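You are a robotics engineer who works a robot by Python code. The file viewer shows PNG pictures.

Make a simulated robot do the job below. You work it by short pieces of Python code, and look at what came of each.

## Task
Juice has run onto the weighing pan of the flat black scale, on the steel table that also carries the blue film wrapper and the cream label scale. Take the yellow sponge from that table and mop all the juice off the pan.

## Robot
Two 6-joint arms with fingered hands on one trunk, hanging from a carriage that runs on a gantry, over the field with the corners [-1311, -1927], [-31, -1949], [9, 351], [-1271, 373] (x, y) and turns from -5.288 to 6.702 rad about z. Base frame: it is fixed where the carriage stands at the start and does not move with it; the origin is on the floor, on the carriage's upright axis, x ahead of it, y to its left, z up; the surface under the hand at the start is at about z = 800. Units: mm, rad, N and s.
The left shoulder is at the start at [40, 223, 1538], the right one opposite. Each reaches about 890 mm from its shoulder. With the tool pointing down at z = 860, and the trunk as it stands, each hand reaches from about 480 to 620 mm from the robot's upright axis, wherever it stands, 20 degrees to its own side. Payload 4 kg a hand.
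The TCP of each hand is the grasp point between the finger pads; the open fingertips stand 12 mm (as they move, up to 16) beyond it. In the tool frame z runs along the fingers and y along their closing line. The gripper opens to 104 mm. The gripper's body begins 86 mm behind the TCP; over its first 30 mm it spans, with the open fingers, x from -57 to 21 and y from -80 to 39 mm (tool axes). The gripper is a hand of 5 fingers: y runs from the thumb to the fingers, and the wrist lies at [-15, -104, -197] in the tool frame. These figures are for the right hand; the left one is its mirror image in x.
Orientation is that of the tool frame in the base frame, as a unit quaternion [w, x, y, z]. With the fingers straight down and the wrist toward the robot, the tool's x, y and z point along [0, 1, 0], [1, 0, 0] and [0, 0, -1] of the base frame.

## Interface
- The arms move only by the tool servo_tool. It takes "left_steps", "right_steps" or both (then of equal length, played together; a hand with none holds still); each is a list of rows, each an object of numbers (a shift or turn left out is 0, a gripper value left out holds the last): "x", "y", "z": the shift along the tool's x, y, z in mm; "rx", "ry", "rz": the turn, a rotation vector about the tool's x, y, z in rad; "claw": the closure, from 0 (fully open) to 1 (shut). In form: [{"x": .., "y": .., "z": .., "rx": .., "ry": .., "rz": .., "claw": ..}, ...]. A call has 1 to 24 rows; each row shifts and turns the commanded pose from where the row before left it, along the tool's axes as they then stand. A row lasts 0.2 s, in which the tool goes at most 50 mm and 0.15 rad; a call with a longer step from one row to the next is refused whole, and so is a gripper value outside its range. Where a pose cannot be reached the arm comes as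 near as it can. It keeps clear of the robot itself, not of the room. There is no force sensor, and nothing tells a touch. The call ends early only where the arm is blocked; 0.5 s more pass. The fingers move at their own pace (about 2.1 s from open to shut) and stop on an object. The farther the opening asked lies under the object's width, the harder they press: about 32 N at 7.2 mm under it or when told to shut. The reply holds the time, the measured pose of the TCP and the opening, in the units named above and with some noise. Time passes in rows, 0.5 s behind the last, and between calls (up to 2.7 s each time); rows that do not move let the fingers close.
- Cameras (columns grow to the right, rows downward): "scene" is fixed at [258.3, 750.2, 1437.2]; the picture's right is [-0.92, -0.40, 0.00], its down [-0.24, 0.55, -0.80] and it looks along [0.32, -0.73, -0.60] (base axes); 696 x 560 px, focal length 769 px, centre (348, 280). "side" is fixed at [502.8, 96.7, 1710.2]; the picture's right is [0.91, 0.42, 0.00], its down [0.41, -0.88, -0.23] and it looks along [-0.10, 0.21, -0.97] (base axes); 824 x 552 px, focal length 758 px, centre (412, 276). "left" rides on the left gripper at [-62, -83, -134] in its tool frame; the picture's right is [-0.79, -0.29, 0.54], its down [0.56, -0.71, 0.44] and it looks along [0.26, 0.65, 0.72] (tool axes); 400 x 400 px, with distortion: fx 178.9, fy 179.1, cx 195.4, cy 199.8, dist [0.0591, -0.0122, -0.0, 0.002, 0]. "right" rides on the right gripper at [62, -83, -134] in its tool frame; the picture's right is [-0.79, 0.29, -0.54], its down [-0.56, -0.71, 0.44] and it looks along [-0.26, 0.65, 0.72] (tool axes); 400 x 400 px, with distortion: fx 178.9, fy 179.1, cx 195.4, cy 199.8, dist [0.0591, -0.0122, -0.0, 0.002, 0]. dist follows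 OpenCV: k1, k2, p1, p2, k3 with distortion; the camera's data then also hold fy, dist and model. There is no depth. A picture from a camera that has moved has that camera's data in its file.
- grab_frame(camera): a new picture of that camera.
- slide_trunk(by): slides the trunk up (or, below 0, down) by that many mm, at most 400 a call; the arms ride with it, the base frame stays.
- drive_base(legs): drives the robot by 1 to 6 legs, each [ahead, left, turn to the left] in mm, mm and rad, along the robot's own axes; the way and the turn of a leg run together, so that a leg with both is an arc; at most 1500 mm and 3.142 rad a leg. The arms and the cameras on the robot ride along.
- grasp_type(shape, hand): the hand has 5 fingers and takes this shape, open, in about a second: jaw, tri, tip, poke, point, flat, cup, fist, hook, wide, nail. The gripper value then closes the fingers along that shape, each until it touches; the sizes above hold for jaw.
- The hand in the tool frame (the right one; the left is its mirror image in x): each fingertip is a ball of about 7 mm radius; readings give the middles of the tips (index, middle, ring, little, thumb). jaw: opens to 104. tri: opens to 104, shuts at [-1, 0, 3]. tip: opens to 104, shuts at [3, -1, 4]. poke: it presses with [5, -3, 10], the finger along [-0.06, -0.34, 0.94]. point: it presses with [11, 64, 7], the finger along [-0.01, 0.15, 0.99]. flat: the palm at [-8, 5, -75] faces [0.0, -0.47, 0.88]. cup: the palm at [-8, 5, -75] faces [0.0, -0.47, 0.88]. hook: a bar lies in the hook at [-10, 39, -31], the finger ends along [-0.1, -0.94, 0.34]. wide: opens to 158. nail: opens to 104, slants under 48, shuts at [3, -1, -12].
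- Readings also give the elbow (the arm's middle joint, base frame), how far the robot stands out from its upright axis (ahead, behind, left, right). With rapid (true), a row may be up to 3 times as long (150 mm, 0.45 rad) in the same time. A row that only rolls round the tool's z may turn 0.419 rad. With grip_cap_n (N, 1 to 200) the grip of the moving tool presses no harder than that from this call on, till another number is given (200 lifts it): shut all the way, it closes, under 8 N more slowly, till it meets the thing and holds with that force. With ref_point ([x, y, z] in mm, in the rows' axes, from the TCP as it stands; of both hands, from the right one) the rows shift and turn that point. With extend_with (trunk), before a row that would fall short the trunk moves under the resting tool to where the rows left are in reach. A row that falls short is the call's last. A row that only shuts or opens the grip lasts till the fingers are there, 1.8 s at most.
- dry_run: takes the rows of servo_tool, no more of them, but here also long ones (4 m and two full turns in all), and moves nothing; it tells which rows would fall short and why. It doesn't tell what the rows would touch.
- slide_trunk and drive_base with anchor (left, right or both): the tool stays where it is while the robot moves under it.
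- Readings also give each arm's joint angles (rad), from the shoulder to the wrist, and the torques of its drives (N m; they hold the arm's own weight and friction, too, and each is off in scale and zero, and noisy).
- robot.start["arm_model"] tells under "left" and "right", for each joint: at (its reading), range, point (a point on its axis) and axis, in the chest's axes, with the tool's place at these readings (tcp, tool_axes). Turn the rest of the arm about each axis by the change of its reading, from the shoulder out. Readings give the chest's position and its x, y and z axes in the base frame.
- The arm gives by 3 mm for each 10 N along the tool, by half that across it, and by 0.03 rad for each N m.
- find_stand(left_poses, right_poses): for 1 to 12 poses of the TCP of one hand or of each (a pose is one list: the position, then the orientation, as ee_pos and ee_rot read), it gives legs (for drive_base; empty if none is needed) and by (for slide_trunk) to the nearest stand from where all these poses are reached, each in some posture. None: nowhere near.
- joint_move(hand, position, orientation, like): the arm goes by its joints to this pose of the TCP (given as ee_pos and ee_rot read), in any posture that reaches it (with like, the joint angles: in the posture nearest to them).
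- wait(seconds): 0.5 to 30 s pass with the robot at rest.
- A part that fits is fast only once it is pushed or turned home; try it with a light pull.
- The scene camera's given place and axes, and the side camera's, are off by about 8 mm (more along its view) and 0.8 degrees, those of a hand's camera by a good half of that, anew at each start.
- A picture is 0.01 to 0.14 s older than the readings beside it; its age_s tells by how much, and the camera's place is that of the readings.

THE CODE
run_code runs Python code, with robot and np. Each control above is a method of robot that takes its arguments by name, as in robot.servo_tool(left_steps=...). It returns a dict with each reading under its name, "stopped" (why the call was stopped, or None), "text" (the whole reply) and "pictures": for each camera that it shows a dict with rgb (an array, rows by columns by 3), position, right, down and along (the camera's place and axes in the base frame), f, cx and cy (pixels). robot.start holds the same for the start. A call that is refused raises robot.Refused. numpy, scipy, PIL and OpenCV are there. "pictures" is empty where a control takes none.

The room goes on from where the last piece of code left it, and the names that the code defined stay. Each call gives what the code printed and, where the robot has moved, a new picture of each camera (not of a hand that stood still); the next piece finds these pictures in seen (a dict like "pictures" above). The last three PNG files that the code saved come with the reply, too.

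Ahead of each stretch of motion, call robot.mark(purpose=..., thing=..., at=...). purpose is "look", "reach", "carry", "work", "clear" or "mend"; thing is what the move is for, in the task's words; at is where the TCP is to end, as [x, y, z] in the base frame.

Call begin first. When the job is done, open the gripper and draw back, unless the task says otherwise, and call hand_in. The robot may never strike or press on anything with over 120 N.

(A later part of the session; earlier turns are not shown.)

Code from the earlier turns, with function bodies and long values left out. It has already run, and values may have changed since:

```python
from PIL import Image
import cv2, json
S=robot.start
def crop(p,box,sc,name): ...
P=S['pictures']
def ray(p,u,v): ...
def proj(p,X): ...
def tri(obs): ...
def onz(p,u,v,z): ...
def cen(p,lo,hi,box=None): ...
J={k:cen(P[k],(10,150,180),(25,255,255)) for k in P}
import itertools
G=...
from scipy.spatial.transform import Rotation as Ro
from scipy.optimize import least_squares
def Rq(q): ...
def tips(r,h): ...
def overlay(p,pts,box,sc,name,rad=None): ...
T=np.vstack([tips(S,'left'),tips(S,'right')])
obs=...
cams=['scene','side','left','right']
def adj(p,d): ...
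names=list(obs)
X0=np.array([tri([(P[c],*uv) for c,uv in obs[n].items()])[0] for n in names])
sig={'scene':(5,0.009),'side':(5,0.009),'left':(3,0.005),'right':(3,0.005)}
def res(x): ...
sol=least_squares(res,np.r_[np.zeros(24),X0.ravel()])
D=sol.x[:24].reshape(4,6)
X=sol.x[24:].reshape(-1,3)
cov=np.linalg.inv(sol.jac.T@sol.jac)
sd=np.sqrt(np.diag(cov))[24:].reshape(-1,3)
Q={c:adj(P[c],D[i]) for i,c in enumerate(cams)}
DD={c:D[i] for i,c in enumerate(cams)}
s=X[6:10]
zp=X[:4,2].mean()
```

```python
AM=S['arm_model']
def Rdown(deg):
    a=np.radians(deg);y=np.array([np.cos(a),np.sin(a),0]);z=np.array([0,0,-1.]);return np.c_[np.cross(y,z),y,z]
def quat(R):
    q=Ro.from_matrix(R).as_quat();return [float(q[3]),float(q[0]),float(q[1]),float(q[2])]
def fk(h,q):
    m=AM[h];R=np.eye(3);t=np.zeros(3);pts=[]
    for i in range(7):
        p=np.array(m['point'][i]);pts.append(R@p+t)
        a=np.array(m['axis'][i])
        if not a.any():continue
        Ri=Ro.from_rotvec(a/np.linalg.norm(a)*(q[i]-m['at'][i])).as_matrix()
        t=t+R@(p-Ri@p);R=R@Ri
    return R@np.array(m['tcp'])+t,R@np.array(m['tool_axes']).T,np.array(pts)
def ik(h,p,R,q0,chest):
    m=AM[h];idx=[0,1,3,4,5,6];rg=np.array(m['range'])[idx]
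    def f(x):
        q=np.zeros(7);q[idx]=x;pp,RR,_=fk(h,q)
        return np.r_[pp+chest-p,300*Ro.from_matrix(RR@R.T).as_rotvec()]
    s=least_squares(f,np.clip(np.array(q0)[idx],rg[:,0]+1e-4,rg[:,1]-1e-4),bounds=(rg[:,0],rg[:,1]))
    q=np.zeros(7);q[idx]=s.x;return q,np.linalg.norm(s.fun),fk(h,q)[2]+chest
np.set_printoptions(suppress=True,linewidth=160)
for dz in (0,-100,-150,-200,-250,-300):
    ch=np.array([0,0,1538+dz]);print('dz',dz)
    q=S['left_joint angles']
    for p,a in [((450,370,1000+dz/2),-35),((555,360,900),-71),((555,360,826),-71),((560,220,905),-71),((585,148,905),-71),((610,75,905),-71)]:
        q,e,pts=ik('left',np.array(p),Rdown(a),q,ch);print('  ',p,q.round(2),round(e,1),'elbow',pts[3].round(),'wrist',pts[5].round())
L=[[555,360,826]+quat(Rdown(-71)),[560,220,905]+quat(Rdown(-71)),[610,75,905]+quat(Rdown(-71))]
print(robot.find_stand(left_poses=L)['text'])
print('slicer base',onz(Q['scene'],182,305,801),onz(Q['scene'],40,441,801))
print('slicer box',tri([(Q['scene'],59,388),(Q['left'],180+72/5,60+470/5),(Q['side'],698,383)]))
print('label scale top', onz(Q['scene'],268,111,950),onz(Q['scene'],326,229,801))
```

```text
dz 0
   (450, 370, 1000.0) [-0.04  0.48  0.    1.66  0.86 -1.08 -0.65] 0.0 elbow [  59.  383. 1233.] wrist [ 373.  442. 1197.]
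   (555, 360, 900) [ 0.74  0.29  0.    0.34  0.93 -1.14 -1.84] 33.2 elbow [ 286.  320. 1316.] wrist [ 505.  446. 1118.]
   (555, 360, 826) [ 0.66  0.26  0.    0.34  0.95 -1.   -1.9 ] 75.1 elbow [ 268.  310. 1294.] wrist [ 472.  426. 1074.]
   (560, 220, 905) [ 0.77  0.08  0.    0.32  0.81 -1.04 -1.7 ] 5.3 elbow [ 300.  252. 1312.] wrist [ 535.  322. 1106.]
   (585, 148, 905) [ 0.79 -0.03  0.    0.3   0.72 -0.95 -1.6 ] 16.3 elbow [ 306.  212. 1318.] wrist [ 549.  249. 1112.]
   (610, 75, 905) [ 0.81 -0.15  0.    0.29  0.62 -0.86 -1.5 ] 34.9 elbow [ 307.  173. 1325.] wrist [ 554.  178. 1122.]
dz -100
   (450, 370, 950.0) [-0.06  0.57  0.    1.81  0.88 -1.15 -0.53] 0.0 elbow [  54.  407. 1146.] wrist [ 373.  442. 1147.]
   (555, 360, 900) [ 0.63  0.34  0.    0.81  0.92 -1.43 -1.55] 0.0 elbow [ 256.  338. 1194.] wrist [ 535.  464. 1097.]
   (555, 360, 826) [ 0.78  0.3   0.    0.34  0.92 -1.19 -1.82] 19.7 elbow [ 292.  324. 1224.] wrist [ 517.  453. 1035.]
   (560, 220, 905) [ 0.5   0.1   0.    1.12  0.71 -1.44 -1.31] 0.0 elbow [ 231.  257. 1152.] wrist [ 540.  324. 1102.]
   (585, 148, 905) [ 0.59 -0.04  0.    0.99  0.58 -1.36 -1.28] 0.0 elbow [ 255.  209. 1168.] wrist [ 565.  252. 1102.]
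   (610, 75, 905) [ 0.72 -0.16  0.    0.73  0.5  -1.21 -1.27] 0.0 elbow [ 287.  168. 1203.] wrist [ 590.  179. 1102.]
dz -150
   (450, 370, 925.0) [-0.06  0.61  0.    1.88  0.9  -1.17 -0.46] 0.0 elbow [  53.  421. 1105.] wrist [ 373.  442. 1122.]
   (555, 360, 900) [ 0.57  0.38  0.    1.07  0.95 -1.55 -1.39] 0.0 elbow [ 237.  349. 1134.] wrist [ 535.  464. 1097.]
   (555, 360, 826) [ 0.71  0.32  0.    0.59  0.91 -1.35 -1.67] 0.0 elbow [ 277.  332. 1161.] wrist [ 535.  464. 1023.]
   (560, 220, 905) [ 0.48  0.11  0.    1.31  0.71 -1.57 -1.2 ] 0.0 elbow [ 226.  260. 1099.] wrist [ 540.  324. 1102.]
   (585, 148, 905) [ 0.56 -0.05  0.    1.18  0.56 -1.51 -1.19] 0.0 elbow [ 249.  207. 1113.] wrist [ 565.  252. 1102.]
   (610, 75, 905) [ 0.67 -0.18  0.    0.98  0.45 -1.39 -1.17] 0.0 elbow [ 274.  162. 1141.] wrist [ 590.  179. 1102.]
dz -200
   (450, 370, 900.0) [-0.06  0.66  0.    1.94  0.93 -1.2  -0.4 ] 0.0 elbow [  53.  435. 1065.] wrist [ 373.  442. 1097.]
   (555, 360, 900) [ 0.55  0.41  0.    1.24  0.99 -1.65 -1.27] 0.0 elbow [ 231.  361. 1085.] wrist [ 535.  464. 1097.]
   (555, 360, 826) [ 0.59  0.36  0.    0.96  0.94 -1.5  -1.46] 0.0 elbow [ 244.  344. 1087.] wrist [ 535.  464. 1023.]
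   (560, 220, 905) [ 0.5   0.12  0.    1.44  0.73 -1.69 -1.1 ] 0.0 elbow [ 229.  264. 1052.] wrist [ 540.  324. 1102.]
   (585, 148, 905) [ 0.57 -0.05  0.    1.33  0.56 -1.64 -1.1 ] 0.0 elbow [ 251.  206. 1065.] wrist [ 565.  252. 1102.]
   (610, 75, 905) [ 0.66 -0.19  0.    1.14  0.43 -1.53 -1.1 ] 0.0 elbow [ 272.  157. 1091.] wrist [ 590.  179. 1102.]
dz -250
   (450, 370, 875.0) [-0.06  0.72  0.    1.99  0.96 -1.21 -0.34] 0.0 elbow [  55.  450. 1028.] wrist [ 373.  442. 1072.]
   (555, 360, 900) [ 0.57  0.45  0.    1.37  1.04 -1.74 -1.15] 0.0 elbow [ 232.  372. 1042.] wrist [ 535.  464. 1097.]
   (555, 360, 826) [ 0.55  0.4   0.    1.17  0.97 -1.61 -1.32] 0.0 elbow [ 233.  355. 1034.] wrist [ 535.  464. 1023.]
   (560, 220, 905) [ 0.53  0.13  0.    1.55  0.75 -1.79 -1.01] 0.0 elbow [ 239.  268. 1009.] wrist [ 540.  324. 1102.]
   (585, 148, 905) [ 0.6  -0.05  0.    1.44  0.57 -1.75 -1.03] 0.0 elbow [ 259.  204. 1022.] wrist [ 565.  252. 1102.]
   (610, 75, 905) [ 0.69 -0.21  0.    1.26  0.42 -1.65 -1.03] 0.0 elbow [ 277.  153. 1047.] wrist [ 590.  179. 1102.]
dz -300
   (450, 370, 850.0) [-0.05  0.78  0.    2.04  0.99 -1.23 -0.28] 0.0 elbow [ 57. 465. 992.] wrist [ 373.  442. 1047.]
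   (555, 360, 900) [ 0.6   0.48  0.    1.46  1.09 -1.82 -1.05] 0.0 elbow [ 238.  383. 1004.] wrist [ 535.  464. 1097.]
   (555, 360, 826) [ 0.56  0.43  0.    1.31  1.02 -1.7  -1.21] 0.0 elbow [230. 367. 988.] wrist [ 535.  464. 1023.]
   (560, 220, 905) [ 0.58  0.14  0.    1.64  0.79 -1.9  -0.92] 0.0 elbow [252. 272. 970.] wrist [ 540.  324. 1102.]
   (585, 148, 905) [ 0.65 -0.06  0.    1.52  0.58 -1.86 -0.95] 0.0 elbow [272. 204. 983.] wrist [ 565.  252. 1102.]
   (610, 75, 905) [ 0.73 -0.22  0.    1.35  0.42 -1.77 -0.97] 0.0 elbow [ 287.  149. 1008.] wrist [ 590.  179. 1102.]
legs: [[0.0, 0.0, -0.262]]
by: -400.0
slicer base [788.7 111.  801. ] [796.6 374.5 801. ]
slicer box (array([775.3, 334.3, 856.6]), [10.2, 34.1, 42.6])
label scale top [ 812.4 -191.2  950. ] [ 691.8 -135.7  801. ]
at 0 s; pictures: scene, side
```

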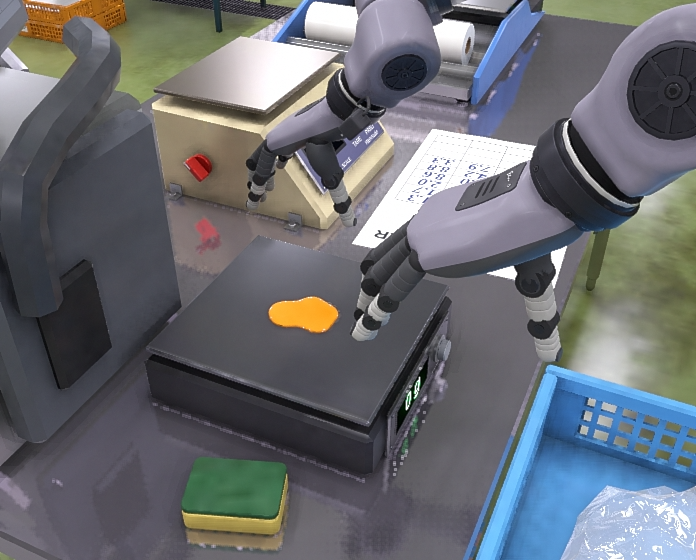

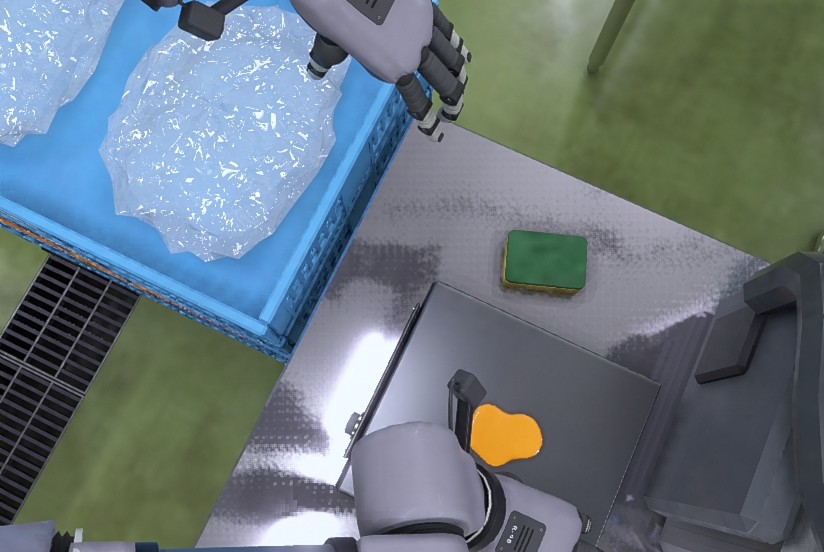

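```python
from scipy.spatial.transform import Slerp
def path(p0,R0,p1,R1,n,ease=True):
    s=np.arange(1,n+1)/n
    if ease: s=0.5*s+0.5*(3*s*s-2*s**3)
    sl=Slerp([0,1],Ro.from_matrix([R0,R1]))
    return [(np.array(p0)+(np.array(p1)-np.array(p0))*t,sl(min(t,1)).as_matrix()) for t in s]
def rows(p0,R0,poses,claw=None):
    out=[];p=np.array(p0,float);R=R0
    for i,(pp,RR) in enumerate(poses):
        d=R.T@(np.array(pp)-p);r=Ro.from_matrix(R.T@RR).as_rotvec()
        row=dict(x=float(d[0]),y=float(d[1]),z=float(d[2]),rx=float(r[0]),ry=float(r[1]),rz=float(r[2]))
        if claw is not None: row['claw']=float(claw[i] if hasattr(claw,'__len__') else claw)
        out.append(row);p=np.array(pp,float);R=RR
    return out
ch=np.array([0,0,1538.])
pr,Rr=np.array(S['right_ee_pos']),Rq(S['right_ee_rot'])
for tgt,a in [((430,-200,1170),0),((450,-150,1170),0),((450,-180,1170),20),((450,-180,1170),-25)]:
    q=S['right_joint angles'];print(tgt,a)
    for p,R in path(pr,Rr,tgt,Rdown(a),12):
        q,e,pts=ik('right',p,R,q,ch);print('  ',p.round(),q.round(2),round(e,1),pts[3].round())
```

```text
(430, -200, 1170) 0
   [606.  76. 990.] [ 0.58 -0.39  0.    0.76  2.56  0.77 -2.73] 0.0 [ 239.  -91. 1288.]
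   [ 593.   56. 1003.] [ 0.45 -0.39  0.    1.    2.63  0.86 -2.87] 0.0 [ 206.  -92. 1264.]
   [ 578.   31. 1019.] [ 0.34 -0.38  0.    1.21  2.69  0.94 -2.98] 0.0 [ 176.  -96. 1247.]
   [ 561.    4. 1037.] [ 0.28 -0.37  0.    1.36  2.7   1.02 -3.  ] 15.1 [ 158.  -98. 1238.]
   [ 542.  -25. 1055.] [ 0.23 -0.35  0.    1.49  2.72  1.09 -3.  ] 33.8 [ 142. -106. 1229.]
   [ 523.  -55. 1075.] [ 0.17 -0.28  0.    1.64  2.81  1.18 -3.  ] 49.4 [ 126. -127. 1218.]
   [ 504.  -85. 1095.] [ 0.12 -0.23  0.    1.8   2.86  1.27 -3.  ] 58.9 [ 109. -145. 1209.]
   [ 485. -114. 1114.] [ 0.06 -0.2   0.    1.93  2.86  1.35 -3.  ] 67.1 [  92. -156. 1203.]
   [ 468. -141. 1131.] [ 0.02 -0.16  0.    2.05  2.86  1.41 -3.  ] 74.5 [  78. -169. 1199.]
   [ 452. -165. 1147.] [-0.01 -0.12  0.    2.15  2.86  1.47 -3.  ] 81.1 [  65. -181. 1196.]
   [ 440. -185. 1160.] [-0.04 -0.09  0.    2.23  2.86  1.51 -3.  ] 86.8 [  56. -193. 1194.]
   [ 430. -200. 1170.] [-0.06 -0.06  0.    2.29  2.86  1.55 -3.  ] 91.3 [  49. -202. 1193.]
(450, -150, 1170) 0
   [607.  78. 990.] [ 0.59 -0.4   0.    0.73  2.55  0.77 -2.72] 0.0 [ 242.  -90. 1291.]
   [ 596.   62. 1003.] [ 0.47 -0.4   0.    0.97  2.61  0.85 -2.85] 0.0 [ 211.  -90. 1269.]
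   [ 582.   42. 1019.] [ 0.37 -0.39  0.    1.17  2.67  0.93 -2.95] 0.0 [ 183.  -92. 1252.]
   [ 567.   19. 1037.] [ 0.3  -0.39  0.    1.32  2.68  1.   -3.  ] 8.9 [ 163.  -92. 1243.]
   [ 550.   -5. 1055.] [ 0.25 -0.38  0.    1.44  2.69  1.07 -3.  ] 26.8 [ 149.  -94. 1237.]
   [ 533.  -30. 1075.] [ 0.21 -0.35  0.    1.57  2.73  1.15 -3.  ] 43.7 [ 137. -104. 1229.]
   [ 516.  -55. 1095.] [ 0.17 -0.28  0.    1.71  2.84  1.25 -3.  ] 56.6 [ 125. -128. 1217.]
   [ 499.  -79. 1114.] [ 0.13 -0.24  0.    1.84  2.86  1.33 -3.  ] 64.3 [ 112. -140. 1210.]
   [ 484. -101. 1131.] [ 0.09 -0.22  0.    1.95  2.86  1.4  -3.  ] 70.9 [ 100. -149. 1206.]
   [ 470. -121. 1147.] [ 0.06 -0.19  0.    2.05  2.86  1.46 -3.  ] 76.4 [  91. -158. 1203.]
   [ 459. -138. 1160.] [ 0.04 -0.17  0.    2.13  2.86  1.51 -3.  ] 80.8 [  83. -166. 1200.]
   [ 450. -150. 1170.] [ 0.02 -0.15  0.    2.19  2.86  1.55 -3.  ] 84.1 [  78. -173. 1198.]
(450, -180, 1170) 20
   [607.  77. 990.] [ 0.98 -0.39  0.    0.03  2.38  0.54 -2.33] 10.8 [ 322.  -93. 1386.]
   [ 596.   58. 1003.] [ 0.99 -0.37  0.    0.03  2.44  0.55 -2.42] 33.1 [ 325.  -99. 1388.]
   [ 582.   36. 1019.] [ 1.   -0.34  0.    0.03  2.53  0.57 -2.53] 59.3 [ 330. -107. 1390.]
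   [ 567.   10. 1037.] [ 1.02 -0.31  0.    0.03  2.64  0.6  -2.67] 88.0 [ 335. -117. 1393.]
   [ 550.  -17. 1055.] [ 1.04 -0.27  0.    0.03  2.77  0.64 -2.83] 117.7 [ 341. -131. 1397.]
   [ 533.  -45. 1075.] [ 1.07 -0.23  0.    0.03  2.86  0.71 -2.96] 146.9 [ 348. -143. 1402.]
   [ 516.  -73. 1095.] [ 1.09 -0.22  0.    0.03  2.86  0.79 -3.  ] 175.6 [ 352. -149. 1411.]
   [ 499. -100. 1114.] [ 1.12 -0.2   0.    0.03  2.86  0.86 -3.  ] 203.6 [ 357. -154. 1420.]
   [ 484. -125. 1131.] [ 1.15 -0.19  0.    0.03  2.86  0.93 -3.  ] 229.8 [ 361. -159. 1428.]
   [ 470. -147. 1147.] [ 1.17 -0.17  0.    0.03  2.85  1.   -3.  ] 253.2 [ 364. -164. 1435.]
   [ 459. -166. 1160.] [ 1.19 -0.16  0.    0.03  2.85  1.04 -3.  ] 272.6 [ 367. -168. 1441.]
   [ 450. -180. 1170.] [ 1.21 -0.15  0.    0.03  2.84  1.08 -3.  ] 287.1 [ 369. -171. 1446.]
(450, -180, 1170) -25
   [607.  77. 990.] [ 0.59 -0.4   0.    0.74  2.53  0.78 -2.69] 0.0 [ 242.  -89. 1291.]
   [ 596.   58. 1003.] [ 0.47 -0.4   0.    0.97  2.57  0.87 -2.78] 0.1 [ 210.  -89. 1269.]
   [ 582.   36. 1019.] [ 0.37 -0.4   0.    1.18  2.59  0.95 -2.85] 0.5 [ 182.  -89. 1253.]
   [ 567.   10. 1037.] [ 0.28 -0.4   0.    1.37  2.61  1.03 -2.9 ] 0.0 [ 157.  -89. 1242.]
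   [ 550.  -17. 1055.] [ 0.21 -0.39  0.    1.54  2.63  1.11 -2.94] 0.0 [ 135.  -91. 1233.]
   [ 533.  -45. 1075.] [ 0.15 -0.38  0.    1.69  2.64  1.2  -2.96] 0.0 [ 117.  -96. 1226.]
   [ 516.  -73. 1095.] [ 0.1  -0.35  0.    1.83  2.66  1.28 -2.98] 0.0 [ 103. -104. 1220.]
   [ 499. -100. 1114.] [ 0.07 -0.31  0.    1.95  2.69  1.37 -2.98] 0.0 [  93. -117. 1214.]
   [ 484. -125. 1131.] [ 0.05 -0.26  0.    2.06  2.71  1.45 -2.96] 0.0 [  87. -134. 1208.]
   [ 470. -147. 1147.] [ 0.04 -0.2   0.    2.14  2.75  1.54 -2.93] 0.0 [  84. -155. 1202.]
   [ 459. -166. 1160.] [ 0.04 -0.13  0.    2.21  2.78  1.62 -2.9 ] 0.0 [  83. -177. 1198.]
   [ 450. -180. 1170.] [ 0.04 -0.08  0.    2.25  2.82  1.68 -2.86] 0.0 [  84. -197. 1196.]
at 0 s; pictures: none, as the robot has not moved
```

```python
def path2(p0,a0,p1,a1,n,pw=1.0):
    s=np.arange(1,n+1)/n;s=0.5*s+0.5*(3*s*s-2*s**3)
    return [(np.array(p0)+(np.array(p1)-np.array(p0))*t,Rdown(a0+(a1-a0)*t**pw)) for t in s]
for tgt,a in [((500,-200,1170),-35),((500,-170,1160),-40)]:
    q=S['right_joint angles'];print(tgt,a)
    for p,R in path2(pr,0,tgt,a,12):
        q[3]=max(q[3],.5)
        q,e,pts=ik('right',p,R,q,ch);print('  ',p.round(),q.round(2),round(e,1),pts[3].round())
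pl,Rl=np.array(S['left_ee_pos']),Rq(S['left_ee_rot'])
q=S['left_joint angles']
LP=path2(pl,0,(553,366,1075),-71,12)
for p,R in LP:
    q,e,pts=ik('left',p,R,q,ch);print('  ',p.round(),q.round(2),round(e,1),pts[3].round())
RP=path2(pr,0,(500,-200,1170),-38,12)
lr=rows(pl,Rl,LP,0.15);rr=rows(pr,Rr,RP)
print(robot.dry_run(left_steps=lr,right_steps=rr)['text'])
```

```text
(500, -200, 1170) -35
   [610.  76. 990.] [ 0.61 -0.4   0.    0.71  2.53  0.77 -2.66] 0.0 [ 246.  -90. 1294.]
   [ 602.   56. 1003.] [ 0.5  -0.4   0.    0.94  2.55  0.87 -2.74] 0.0 [ 218.  -90. 1273.]
   [ 592.   31. 1019.] [ 0.41 -0.39  0.    1.13  2.57  0.95 -2.79] 0.0 [ 194.  -91. 1258.]
   [ 581.    4. 1037.] [ 0.33 -0.38  0.    1.31  2.58  1.04 -2.82] 0.0 [ 173.  -94. 1247.]
   [ 570.  -25. 1055.] [ 0.28 -0.37  0.    1.46  2.59  1.13 -2.83] 0.0 [ 157.  -99. 1238.]
   [ 558.  -55. 1075.] [ 0.23 -0.35  0.    1.6   2.6   1.22 -2.84] 0.0 [ 144. -106. 1230.]
   [ 546.  -85. 1095.] [ 0.2  -0.31  0.    1.73  2.62  1.31 -2.83] 0.0 [ 136. -117. 1224.]
   [ 534. -114. 1114.] [ 0.19 -0.27  0.    1.83  2.63  1.4  -2.82] 0.0 [ 131. -131. 1218.]
   [ 524. -141. 1131.] [ 0.18 -0.22  0.    1.92  2.66  1.49 -2.8 ] 0.0 [ 130. -148. 1213.]
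   [ 514. -165. 1147.] [ 0.18 -0.16  0.    1.99  2.68  1.57 -2.77] 0.0 [ 131. -168. 1209.]
   [ 506. -185. 1160.] [ 0.19 -0.1   0.    2.05  2.71  1.65 -2.74] 0.0 [ 133. -187. 1207.]
   [ 500. -200. 1170.] [ 0.19 -0.06  0.    2.08  2.73  1.7  -2.71] 0.0 [ 135. -204. 1207.]
(500, -170, 1160) -40
   [610.  77. 990.] [ 0.61 -0.4   0.    0.7   2.51  0.77 -2.65] 0.0 [ 247.  -89. 1296.]
   [ 602.   59. 1002.] [ 0.51 -0.4   0.    0.92  2.54  0.86 -2.71] 0.4 [ 220.  -89. 1276.]
   [ 592.   38. 1017.] [ 0.42 -0.4   0.    1.1   2.55  0.95 -2.75] 1.2 [ 197.  -89. 1261.]
   [ 581.   13. 1034.] [ 0.35 -0.4   0.    1.27  2.54  1.03 -2.77] 1.2 [ 176.  -89. 1250.]
   [ 570.  -13. 1052.] [ 0.29 -0.4   0.    1.43  2.53  1.12 -2.77] 0.0 [ 158.  -89. 1243.]
   [ 558.  -40. 1070.] [ 0.24 -0.39  0.    1.57  2.53  1.2  -2.77] 0.0 [ 145.  -91. 1236.]
   [ 546.  -67. 1089.] [ 0.2  -0.38  0.    1.69  2.52  1.28 -2.77] 0.0 [ 135.  -96. 1231.]
   [ 534.  -93. 1107.] [ 0.18 -0.36  0.    1.79  2.52  1.36 -2.76] 0.0 [ 128. -103. 1226.]
   [ 524. -117. 1123.] [ 0.17 -0.33  0.    1.89  2.51  1.44 -2.74] 0.0 [ 125. -112. 1222.]
   [ 514. -139. 1138.] [ 0.16 -0.29  0.    1.96  2.52  1.52 -2.73] 0.0 [ 124. -123. 1218.]
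   [ 506. -157. 1151.] [ 0.17 -0.26  0.    2.01  2.52  1.59 -2.71] 0.0 [ 125. -135. 1215.]
   [ 500. -170. 1160.] [ 0.17 -0.23  0.    2.05  2.53  1.64 -2.69] 0.0 [ 126. -145. 1213.]
   [ 363.  358. 1098.] [-0.45  0.6   0.    2.25  0.34 -1.09  0.34] 0.0 [ -55.  417. 1269.]
   [ 377.  358. 1097.] [-0.4   0.62  0.    2.21  0.43 -1.08  0.23] 0.0 [ -40.  423. 1268.]
   [ 393.  359. 1095.] [-0.33  0.63  0.    2.16  0.54 -1.08  0.1 ] 0.0 [ -21.  427. 1266.]
   [ 412.  360. 1092.] [-0.25  0.64  0.    2.09  0.67 -1.1  -0.07] 0.0 [   1.  428. 1262.]
   [ 432.  361. 1090.] [-0.15  0.63  0.    2.01  0.79 -1.15 -0.25] 0.0 [  28.  425. 1258.]
   [ 453.  362. 1087.] [-0.05  0.6   0.    1.91  0.89 -1.21 -0.44] 0.0 [  57.  418. 1253.]
   [ 474.  363. 1085.] [ 0.07  0.57  0.    1.8   0.96 -1.3  -0.63] 0.0 [  89.  409. 1251.]
   [ 494.  363. 1082.] [ 0.18  0.53  0.    1.67  1.01 -1.38 -0.8 ] 0.0 [ 122.  398. 1252.]
   [ 512.  364. 1080.] [ 0.29  0.49  0.    1.53  1.03 -1.46 -0.96] 0.0 [ 155.  386. 1256.]
   [ 529.  365. 1078.] [ 0.39  0.46  0.    1.4   1.02 -1.53 -1.11] 0.0 [ 185.  375. 1264.]
   [ 543.  366. 1076.] [ 0.48  0.43  0.    1.27  1.01 -1.57 -1.24] 0.0 [ 211.  366. 1274.]
   [ 553.  366. 1075.] [ 0.55  0.41  0.    1.16  0.98 -1.6  -1.33] 0.0 [ 232.  359. 1285.]
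right hand would fall short: row 1, 2, 3, 4, 5, 6, 7, 8, 9, 10, 11, 12 (row 1: joint 2, 3 at its end (1 is at the shoulder); short by 11.0 mm and 0.017 rad; another posture of the arm reaches the last pose; with extend_with the robot looks for a place from which the rows are in reach)
left fingertips at the last pose, as now bent (base frame): [[562.0, 308.0, 1072.0], [582.0, 314.0, 1071.0], [602.0, 321.0, 1075.0], [623.0, 332.0, 1093.0], [534.0, 422.0, 1073.0]]
right fingertips at the last pose, as now bent (base frame): [[553.0, -227.0, 1168.0], [540.0, -244.0, 1167.0], [527.0, -261.0, 1171.0], [510.0, -277.0, 1189.0], [454.0, -164.0, 1169.0]]
at 0 s; pictures: scene, side
```

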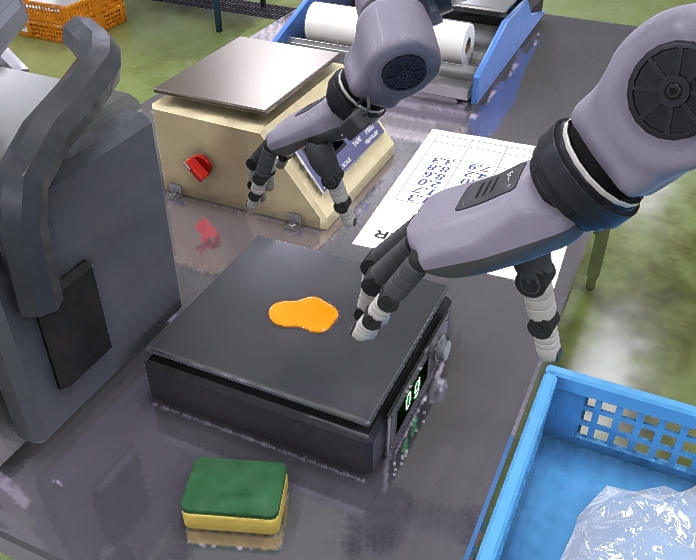

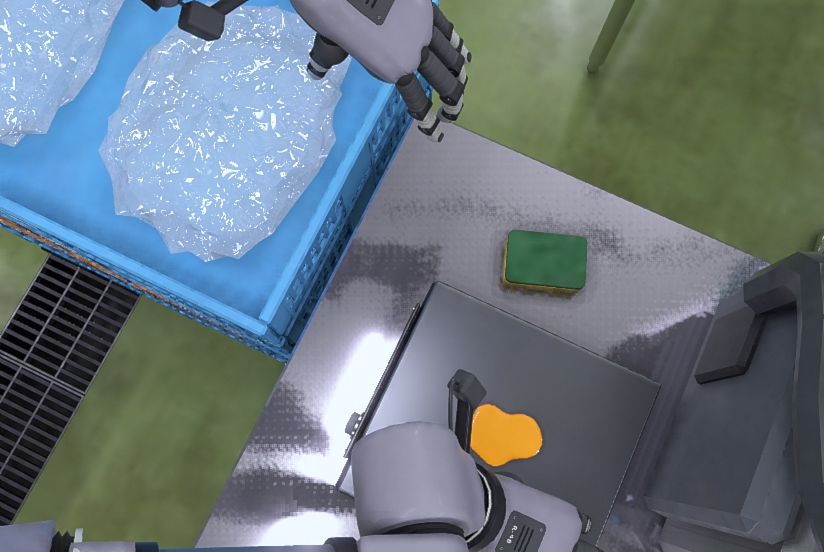

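```python
q0=np.array(S['right_joint angles'])
qg,e,_=ik('right',np.array([520,-210,1170]),Rdown(-40),[.2,-.06,0,2,2.7,1.7,-2.7],ch);print(qg.round(2),e)
def jpath(h,q0,qg,n,p0,R0):
    s=np.arange(1,n+1)/n;s=0.6*s+0.4*(3*s*s-2*s**3)
    pa,Ra,_=fk(h,q0);out=[]
    for t in s:
        p,R,_=fk(h,q0+(qg-q0)*t);out.append((p-pa+p0,R@Ra.T@R0))
    return out
RP=jpath('right',q0,qg,12,pr,Rr)
for p,R in RP:print(p.round(),R[:,2].round(2))
rr=rows(pr,Rr,RP)
print([round(np.linalg.norm([r['x'],r['y'],r['z']])) for r in rr],[round(np.linalg.norm([r['rx'],r['ry'],r['rz']]),2) for r in rr])
print(robot.dry_run(left_steps=lr,right_steps=rr)['text'])
```

```text
[ 0.25 -0.05  0.    2.    2.7   1.71 -2.63] 4.875202843105768e-13
[621.  67. 983.] [-0.01 -0.01 -1.  ]
[625.  37. 988.] [-0.02 -0.01 -1.  ]
[625.   3. 993.] [-0.04 -0.01 -1.  ]
[ 620.  -33. 1001.] [-0.06 -0.01 -1.  ]
[ 609.  -69. 1010.] [-0.08 -0.01 -1.  ]
[ 593. -102. 1021.] [-0.1   0.   -0.99]
[ 572. -133. 1034.] [-0.12  0.01 -0.99]
[ 548. -158. 1047.] [-0.13  0.03 -0.99]
[ 522. -178. 1061.] [-0.15  0.04 -0.99]
[ 496. -193. 1074.] [-0.16  0.05 -0.99]
[ 472. -203. 1085.] [-0.17  0.06 -0.98]
[ 451. -210. 1095.] [-0.17  0.07 -0.98]
[25, 30, 34, 37, 39, 39, 39, 37, 35, 33, 29, 24] [np.float64(0.06), np.float64(0.07), np.float64(0.08), np.float64(0.08), np.float64(0.08), np.float64(0.07), np.float64(0.07), np.float64(0.05), np.float64(0.04), np.float64(0.03), np.float64(0.02), np.float64(0.02)]
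right hand would fall short: row 2, 3, 4, 5, 6, 7, 8, 9, 10, 11, 12 (row 2: joint 3 at its end (1 is at the shoulder); short by 21.0 mm and 0.052 rad; another posture of the arm reaches the last pose; with extend_with the robot looks for a place from which the rows are in reach)
left fingertips at the last pose, as now bent (base frame): [[562.0, 308.0, 1072.0], [582.0, 314.0, 1071.0], [602.0, 321.0, 1075.0], [623.0, 332.0, 1093.0], [534.0, 422.0, 1073.0]]
right fingertips at the last pose, as now bent (base frame): [[503.0, -236.0, 1081.0], [491.0, -253.0, 1081.0], [479.0, -270.0, 1086.0], [465.0, -288.0, 1106.0], [405.0, -175.0, 1104.0]]
at 0 s; pictures: scene, side
```

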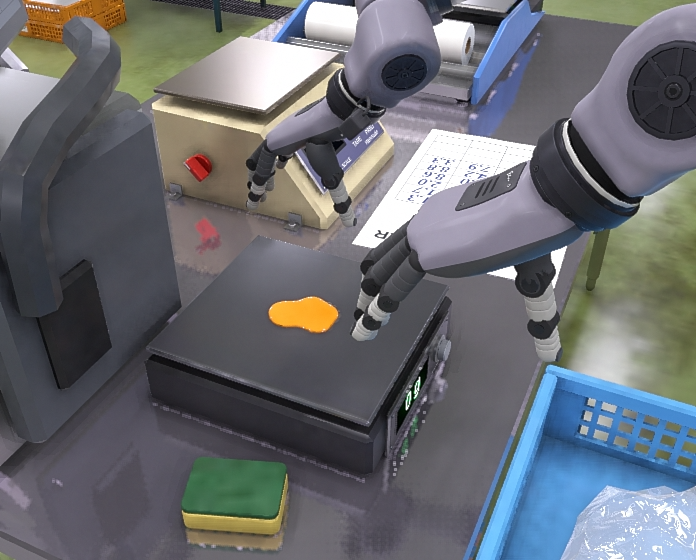

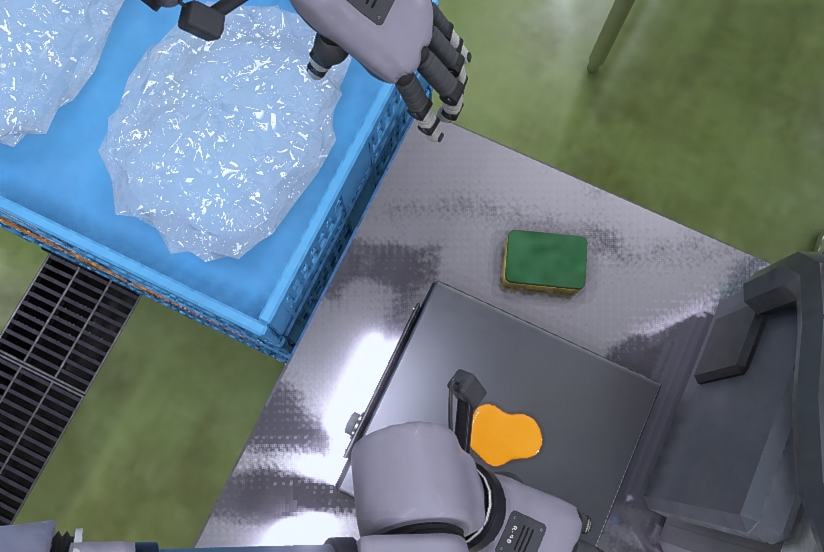

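```python
q0=np.array([0.826,-0.396,0.0,0.307,2.435,0.623,-2.461]);S['right_joint angles']=list(q0)
RP=jpath('right',q0,qg,12,pr,Rr)
for p,R in RP:print(p.round(),R[:,2].round(2))
rr=rows(pr,Rr,RP)
print([round(np.linalg.norm([r['x'],r['y'],r['z']])) for r in rr],[round(float(np.linalg.norm([r['rx'],r['ry'],r['rz']])),2) for r in rr])
print(robot.dry_run(left_steps=lr,right_steps=rr)['text'])
```

```text
[628.  69. 986.] [ 0.   -0.01 -1.  ]
[640.  41. 995.] [ 0.   -0.02 -1.  ]
[ 649.    9. 1006.] [ 0.   -0.03 -1.  ]
[ 653.  -26. 1020.] [-0.   -0.04 -1.  ]
[ 651.  -62. 1037.] [-0.01 -0.04 -1.  ]
[ 642.  -97. 1056.] [-0.01 -0.04 -1.  ]
[ 627. -129. 1076.] [-0.01 -0.03 -1.  ]
[ 608. -155. 1098.] [-0.01 -0.03 -1.  ]
[ 586. -176. 1119.] [-0.01 -0.02 -1.  ]
[ 562. -192. 1138.] [-0.01 -0.01 -1.  ]
[ 539. -203. 1155.] [-0.01 -0.   -1.  ]
[ 519. -210. 1168.] [-0.  0. -1.]
[25, 31, 35, 38, 40, 41, 40, 39, 37, 35, 31, 25] [0.06, 0.07, 0.08, 0.09, 0.08, 0.08, 0.07, 0.06, 0.04, 0.03, 0.02, 0.01]
every row is in reach
left fingertips at the last pose, as now bent (base frame): [[562.0, 308.0, 1072.0], [582.0, 314.0, 1071.0], [602.0, 321.0, 1075.0], [623.0, 332.0, 1093.0], [534.0, 422.0, 1073.0]]
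right fingertips at the last pose, as now bent (base frame): [[571.0, -239.0, 1166.0], [558.0, -256.0, 1165.0], [544.0, -272.0, 1169.0], [526.0, -288.0, 1187.0], [474.0, -172.0, 1167.0]]
at 0 s; pictures: scene, side
```

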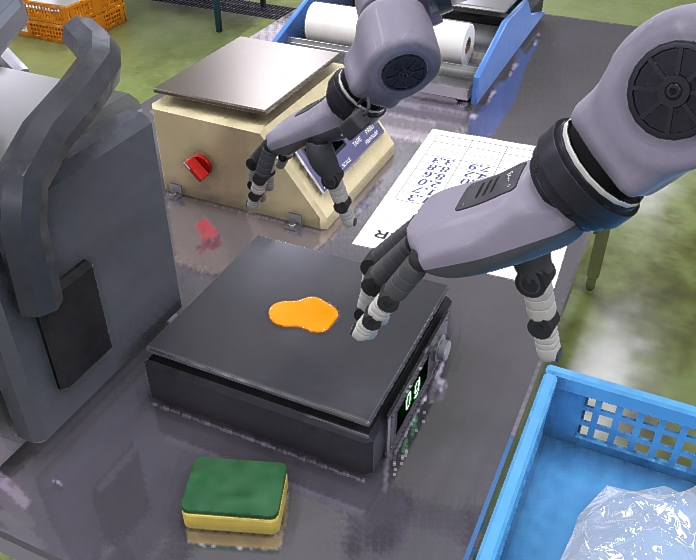

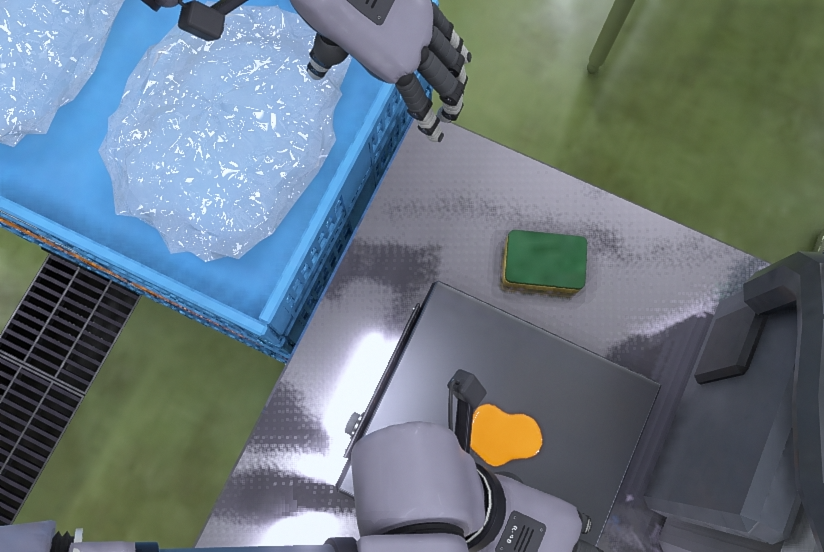

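```python
def onplane(p,u,v,ax,val):
    o,d=ray(p,u,v);return (o+d*(val-o[ax])/d[ax]).round(1)
print('label body top',onplane(Q['scene'],262,122,1,-136),'pan',onplane(Q['scene'],268,110,1,-145))
crop(P['side'],(640,220,824,552),3,'a.png');crop(P['left'],(100,0,260,180),5,'b.png');crop(P['scene'],(0,0,200,460),2,'c.png')
for z in (900,950,1000,1050,1100,1150,1200):
    print(z,onz(Q['side'],745,285,z),proj(Q['scene'],onz(Q['side'],745,285,z)).round(),proj(Q['left'],onz(Q['side'],745,285,z)).round(),'|',onz(Q['side'],800,400,z),proj(Q['scene'],onz(Q['side'],800,400,z)).round(),proj(Q['left'],onz(Q['side'],800,400,z)).round())
```

```text
label body top [ 791.4 -136.   959.6] pan [ 785.3 -145.   975.7]
900 [757.9 402.8 900. ] [ 26. 405.] [182. 158.] | [850.8 309.9 900. ] [ 21. 324.] [196. 126.]
950 [742.2 383.7 950. ] [ 40. 359.] [178. 147.] | [829.3 296.5 950. ] [ 33. 286.] [193. 115.]
1000 [ 726.4  364.5 1000. ] [ 55. 311.] [173. 133.] | [ 807.8  283.1 1000. ] [ 47. 245.] [189. 100.]
1050 [ 710.7  345.3 1050. ] [ 71. 259.] [168. 116.] | [ 786.3  269.7 1050. ] [ 61. 201.] [184.  82.]
1100 [ 695.   326.1 1100. ] [ 88. 204.] [160.  93.] | [ 764.8  256.3 1100. ] [ 77. 154.] [178.  59.]
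1150 [ 679.3  307.  1150. ] [106. 146.] [150.  63.] | [ 743.3  242.9 1150. ] [ 94. 104.] [170.  29.]
1200 [ 663.5  287.8 1200. ] [125.  83.] [136.  21.] | [ 721.8  229.5 1200. ] [112.  49.] [158. -13.]
at 0 s; pictures: a.png, b.png, c.png
```

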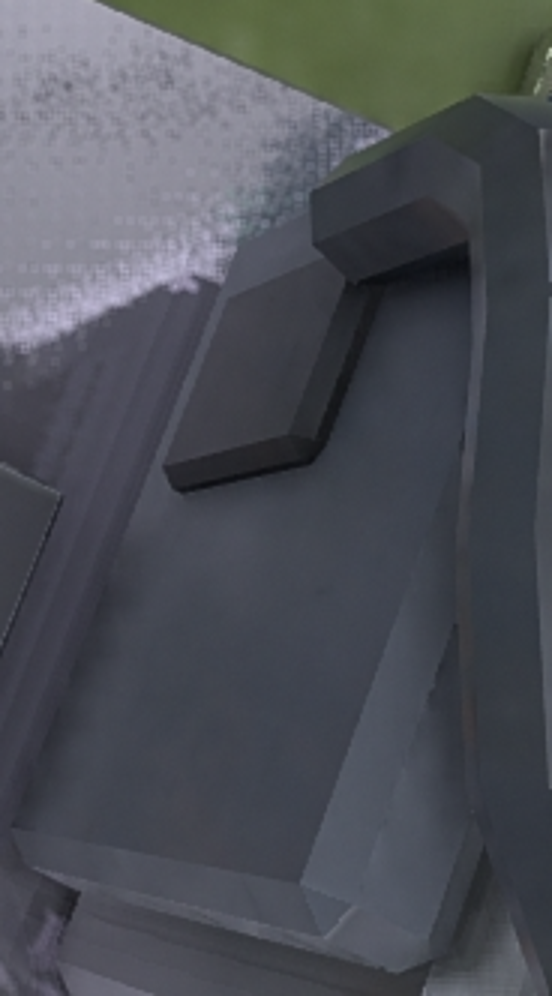

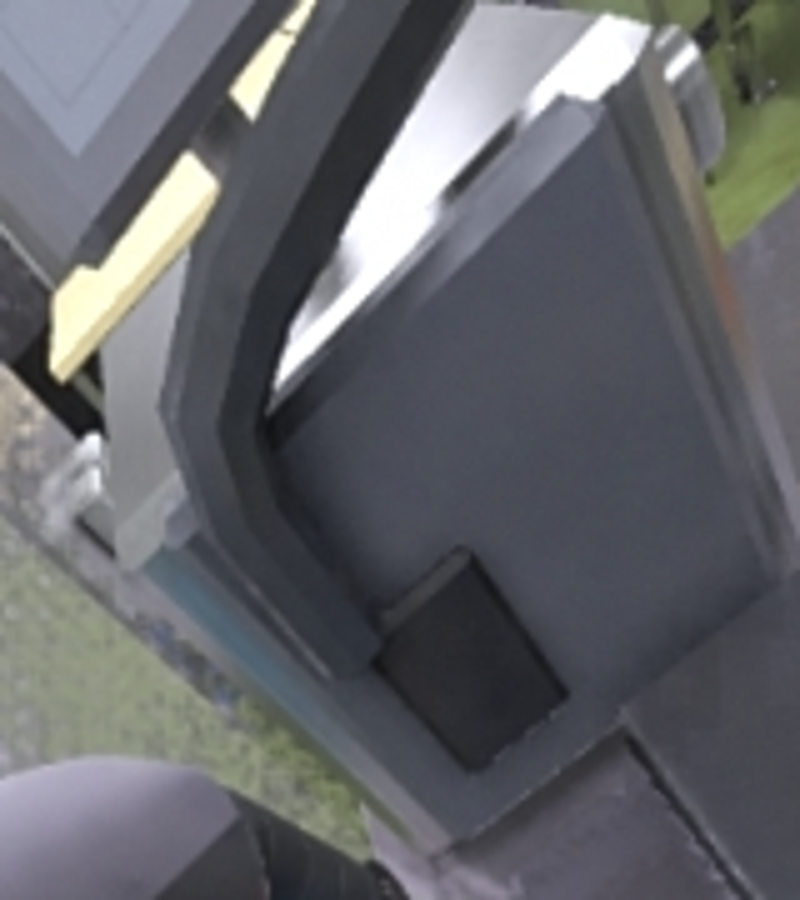

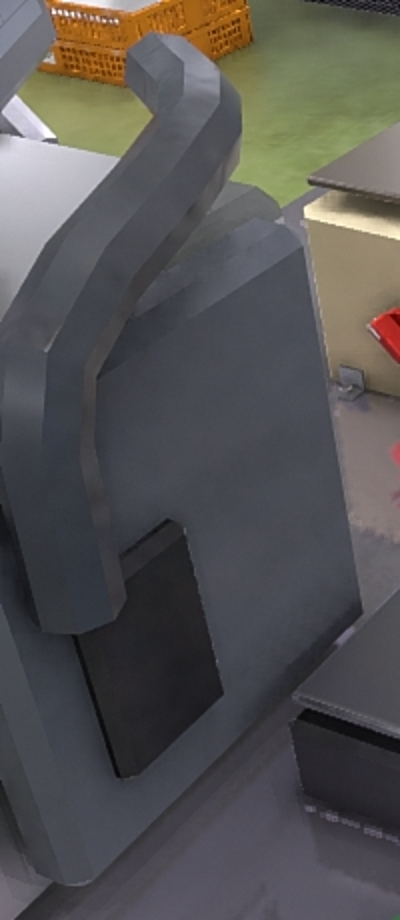

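```python
LP=path2(pl,0,(550,360,1080),-71,12)
lr=rows(pl,Rl,LP,0.12)
robot.mark(purpose="reach",thing="yellow sponge",at=[550,360,910])
r=robot.servo_tool(left_steps=lr,right_steps=rr)
print(r['stopped'],r['left_ee_pos'],r['right_ee_pos'],r['chest position'],r['right_joint angles'])
picA=r['pictures'];rA=r
if r['stopped'] is None and r['right_ee_pos'][2]>1150:
    r=robot.slide_trunk(by=-170)
print(r['text'])
```

```text
None [549.3, 359.8, 1081.6] [518.3, -212.8, 1167.0] [-0.3, -0.6, 1537.9] [0.25, -0.037, 0.0, 2.004, 2.705, 1.71, -2.628]
t: 5.7
left_ee_pos: [550.0, 360.5, 910.4]
left_ee_rot: [0.002, 0.986, 0.167, 0.0]
left_gripper_width: 91.8
left_shape: jaw
left_fingertips: [[-10.5, 52.6, 3.4], [10.0, 53.7, 4.3], [31.5, 53.0, 0.4], [54.6, 49.4, -15.8], [-0.1, -54.4, 3.1]]
left_joint angles: [0.531, 0.41, 0.0, 1.213, 0.997, -1.614, -1.299]
left_joint torques: [13.7, 4.92, -0.1, 8.51, 0.09, 0.39, -0.13]
left_elbow: [223.9, 359.4, 1109.9]
right_ee_pos: [519.4, -213.3, 997.5]
right_ee_rot: [0.0, 0.906, 0.423, 0.0]
right_gripper_width: 103.7
right_shape: jaw
right_fingertips: [[11.0, 57.6, 3.1], [-10.2, 58.8, 4.2], [-31.5, 58.8, 0.3], [-55.2, 55.3, -17.8], [0.3, -59.0, 2.2]]
right_joint angles: [0.25, -0.037, 0.0, 2.004, 2.705, 1.712, -2.63]
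right_joint torques: [11.55, -1.41, 0.34, 6.88, 0.42, -0.83, -0.09]
right_elbow: [153.7, -211.4, 1042.4]
trunk travel left (down, up): [-541.0, 259.0]
robot x, y, heading: [0.5, -1.0, -0.002]
stands out: [626.0, 94.0, 517.0, 300.0]
chest position: [-0.0, -0.4, 1368.8]
chest axes: [[1.0, 0.0, 0.0], [0.0, 1.0, 0.0], [0.0, 0.0, 1.0]]
at 6 s; pictures: scene, right, left, side
```

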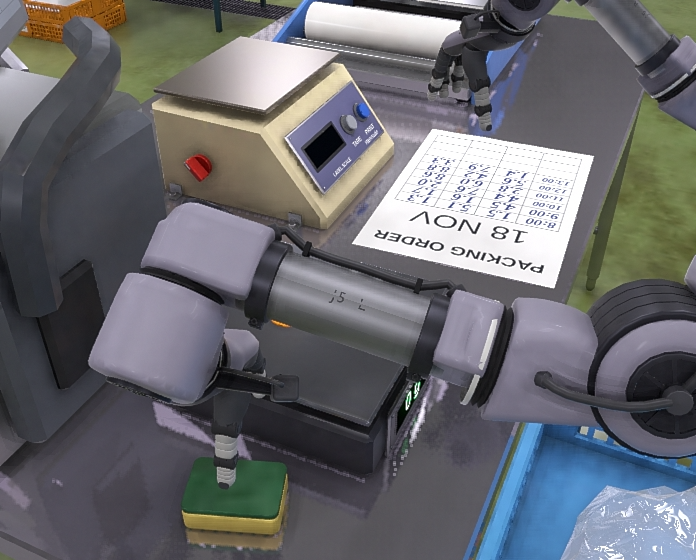

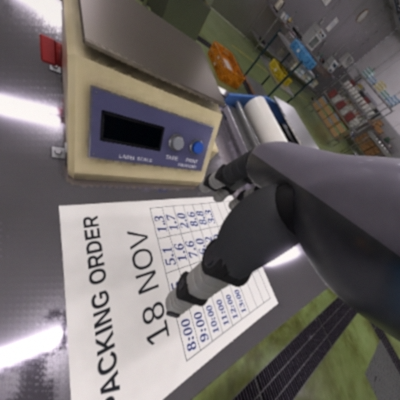

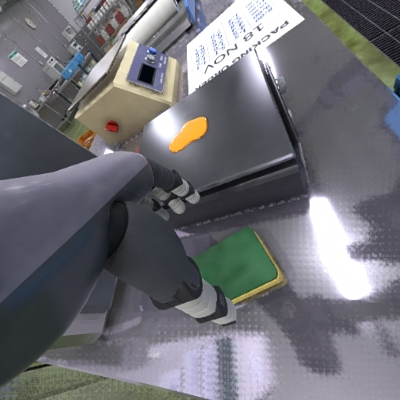

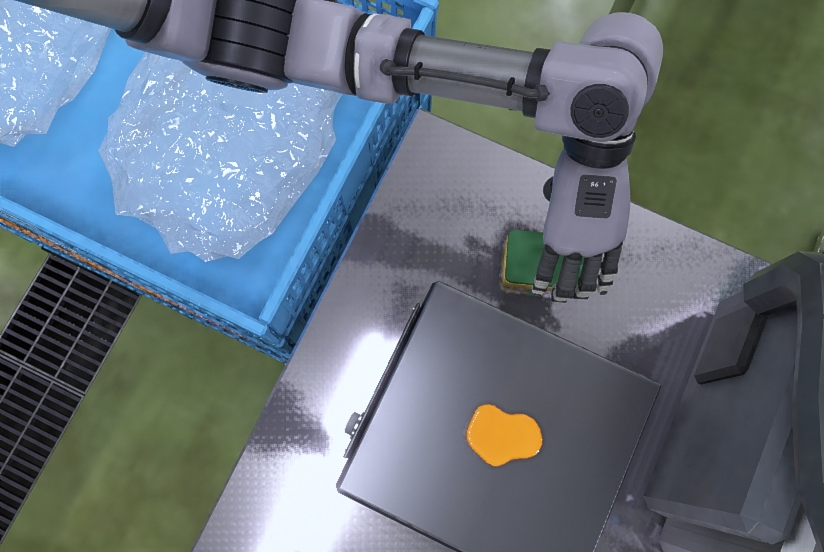

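```python
rB=r;picB=seen
def adjL(p,rd,d=None):
    # mount correction found at the start, carried along with the tool
    d=DD['left'] if d is None else d
    M=Rq(rd['left_ee_rot'])@Rl.T
    return adj(p,np.r_[M@d[:3],M@d[3:]])
bot=s.copy();bot[:,2]=801.5
pts=np.vstack([s,bot,X[:4],X[4:6]])
print(picA.keys(),picA['left']['position'],picB['left']['position'])
overlay(adjL(picA['left'],rA),pts,(140,90,340,330),5,'a.png')
overlay(adjL(picB['left'],rB),pts,(140,30,340,330),4,'b.png')
overlay(adjL(picB['left'],rB),pts,(180,210,300,330),8,'c.png')
```

```text
Traceback (most recent call last):
  File "code12", line 10, in <module>
    print(picA.keys(),picA['left']['position'],picB['left']['position'])
                      ~~~~^^^^^^^^
KeyError: 'left'
at 6 s; pictures: none, as the robot has not moved
```

```python
print(picA.keys(),picB['left']['position'])
overlay(adjL(picB['left'],rB),pts,(140,30,340,330),4,'b.png')
overlay(adjL(picB['left'],rB),pts,(180,210,300,330),8,'c.png')
```

```text
dict_keys([]) [ 463.8  418.9 1045.6]
at 6 s; pictures: b.png, c.png
```

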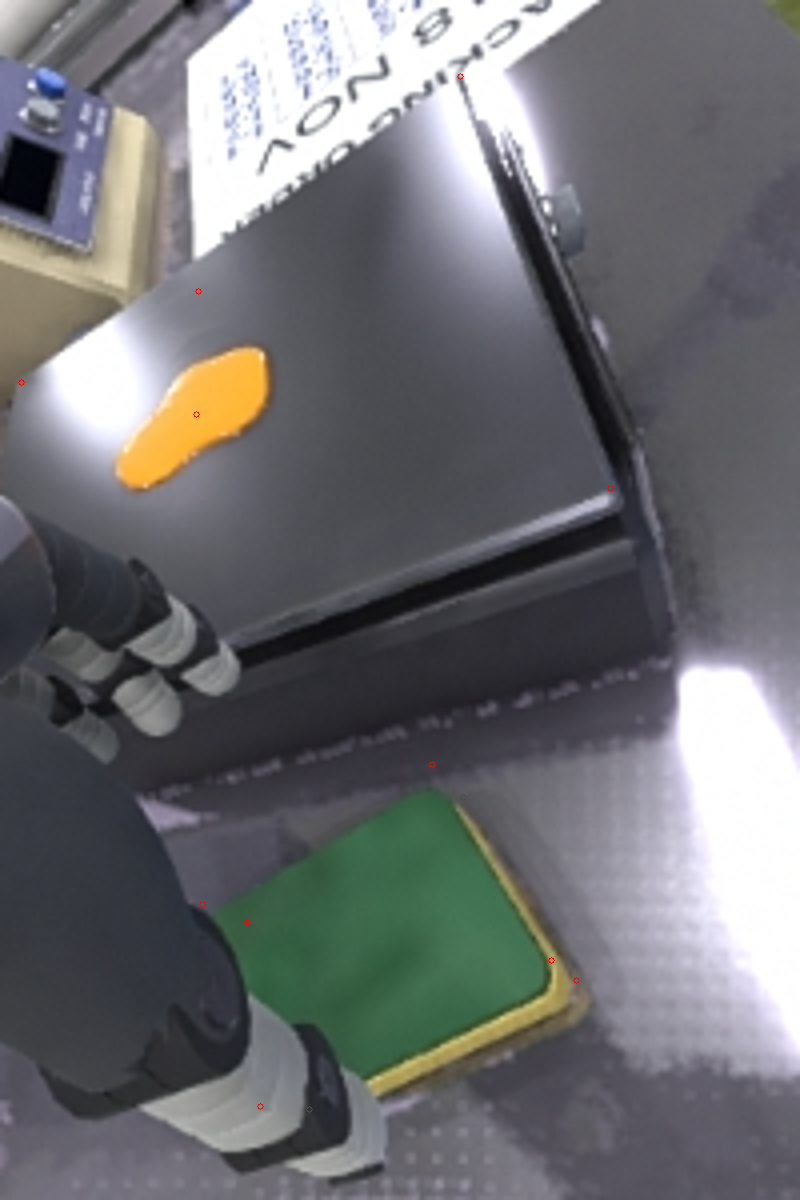

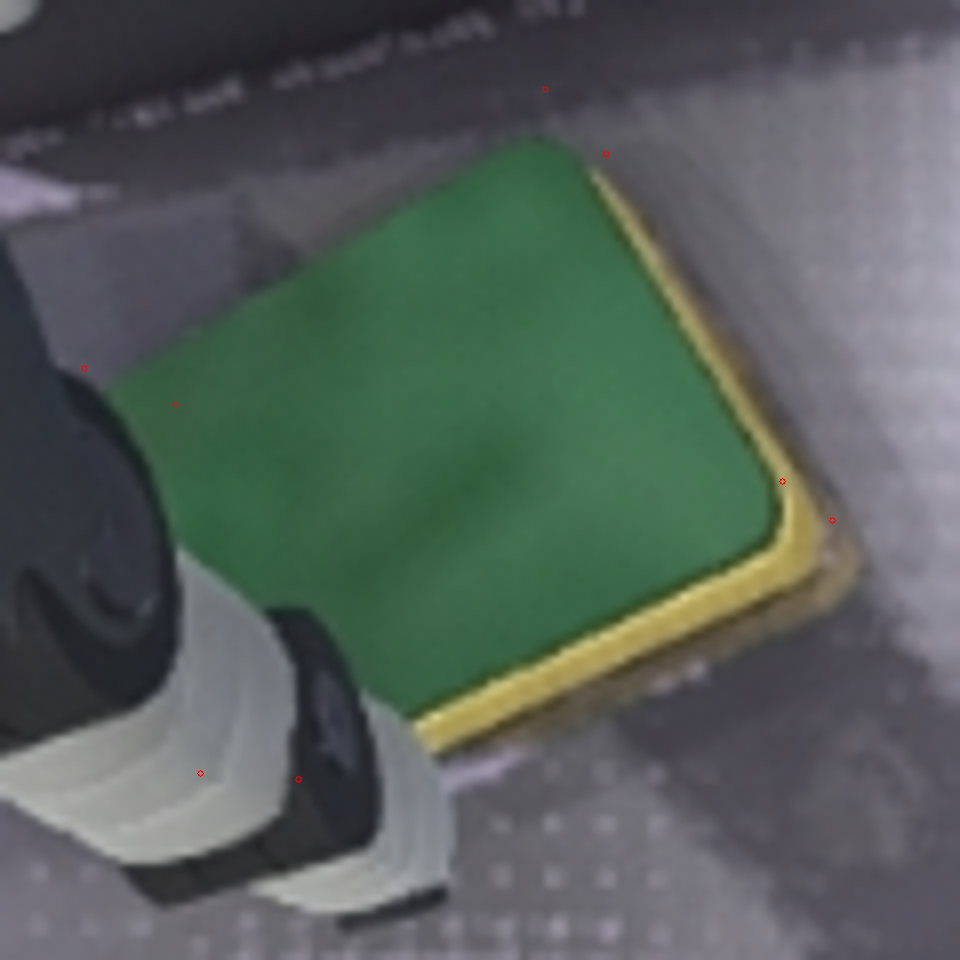

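```python
def montage(items,name,hw=14,sc=9):
    tiles=[]
    for p,(u,v) in items:
        im=np.array(Image.fromarray(p['rgb']).crop((u-hw,v-hw,u+hw,v+hw)).resize((2*hw*sc,2*hw*sc),Image.BICUBIC))
        im=(255*(im/255.)**0.75).astype(np.uint8)
        c=hw*sc;cv2.drawMarker(im,(c,c),(255,0,0),cv2.MARKER_CROSS,12,1);cv2.putText(im,f'{u},{v}',(3,14),0,0.5,(255,0,0),1);cv2.rectangle(im,(0,0),(2*c-1,2*c-1),(0,0,255),1)
        tiles.append(im)
    while len(tiles)%4:tiles.append(np.zeros_like(tiles[0]))
    Image.fromarray(np.vstack([np.hstack(tiles[i:i+4]) for i in range(0,len(tiles),4)])).save(name)
B=picB
montage([(B['scene'],(352,244)),(B['scene'],(431,130)),(B['scene'],(593,156)),(B['scene'],(556,286)),
(B['right'],(59,206)),(B['right'],(278,305)),(B['left'],(187,45)),(B['left'],(305,19)),
(B['left'],(294,154)),(B['left'],(255,49)),(B['left'],(144,126)),(B['side'],(336,488)),
(B['side'],(436,281)),(B['side'],(661,384)),(P['scene'],(368,424)),(P['scene'],(147,347))],'a.png')
```

```text
at 6 s; pictures: a.png
```

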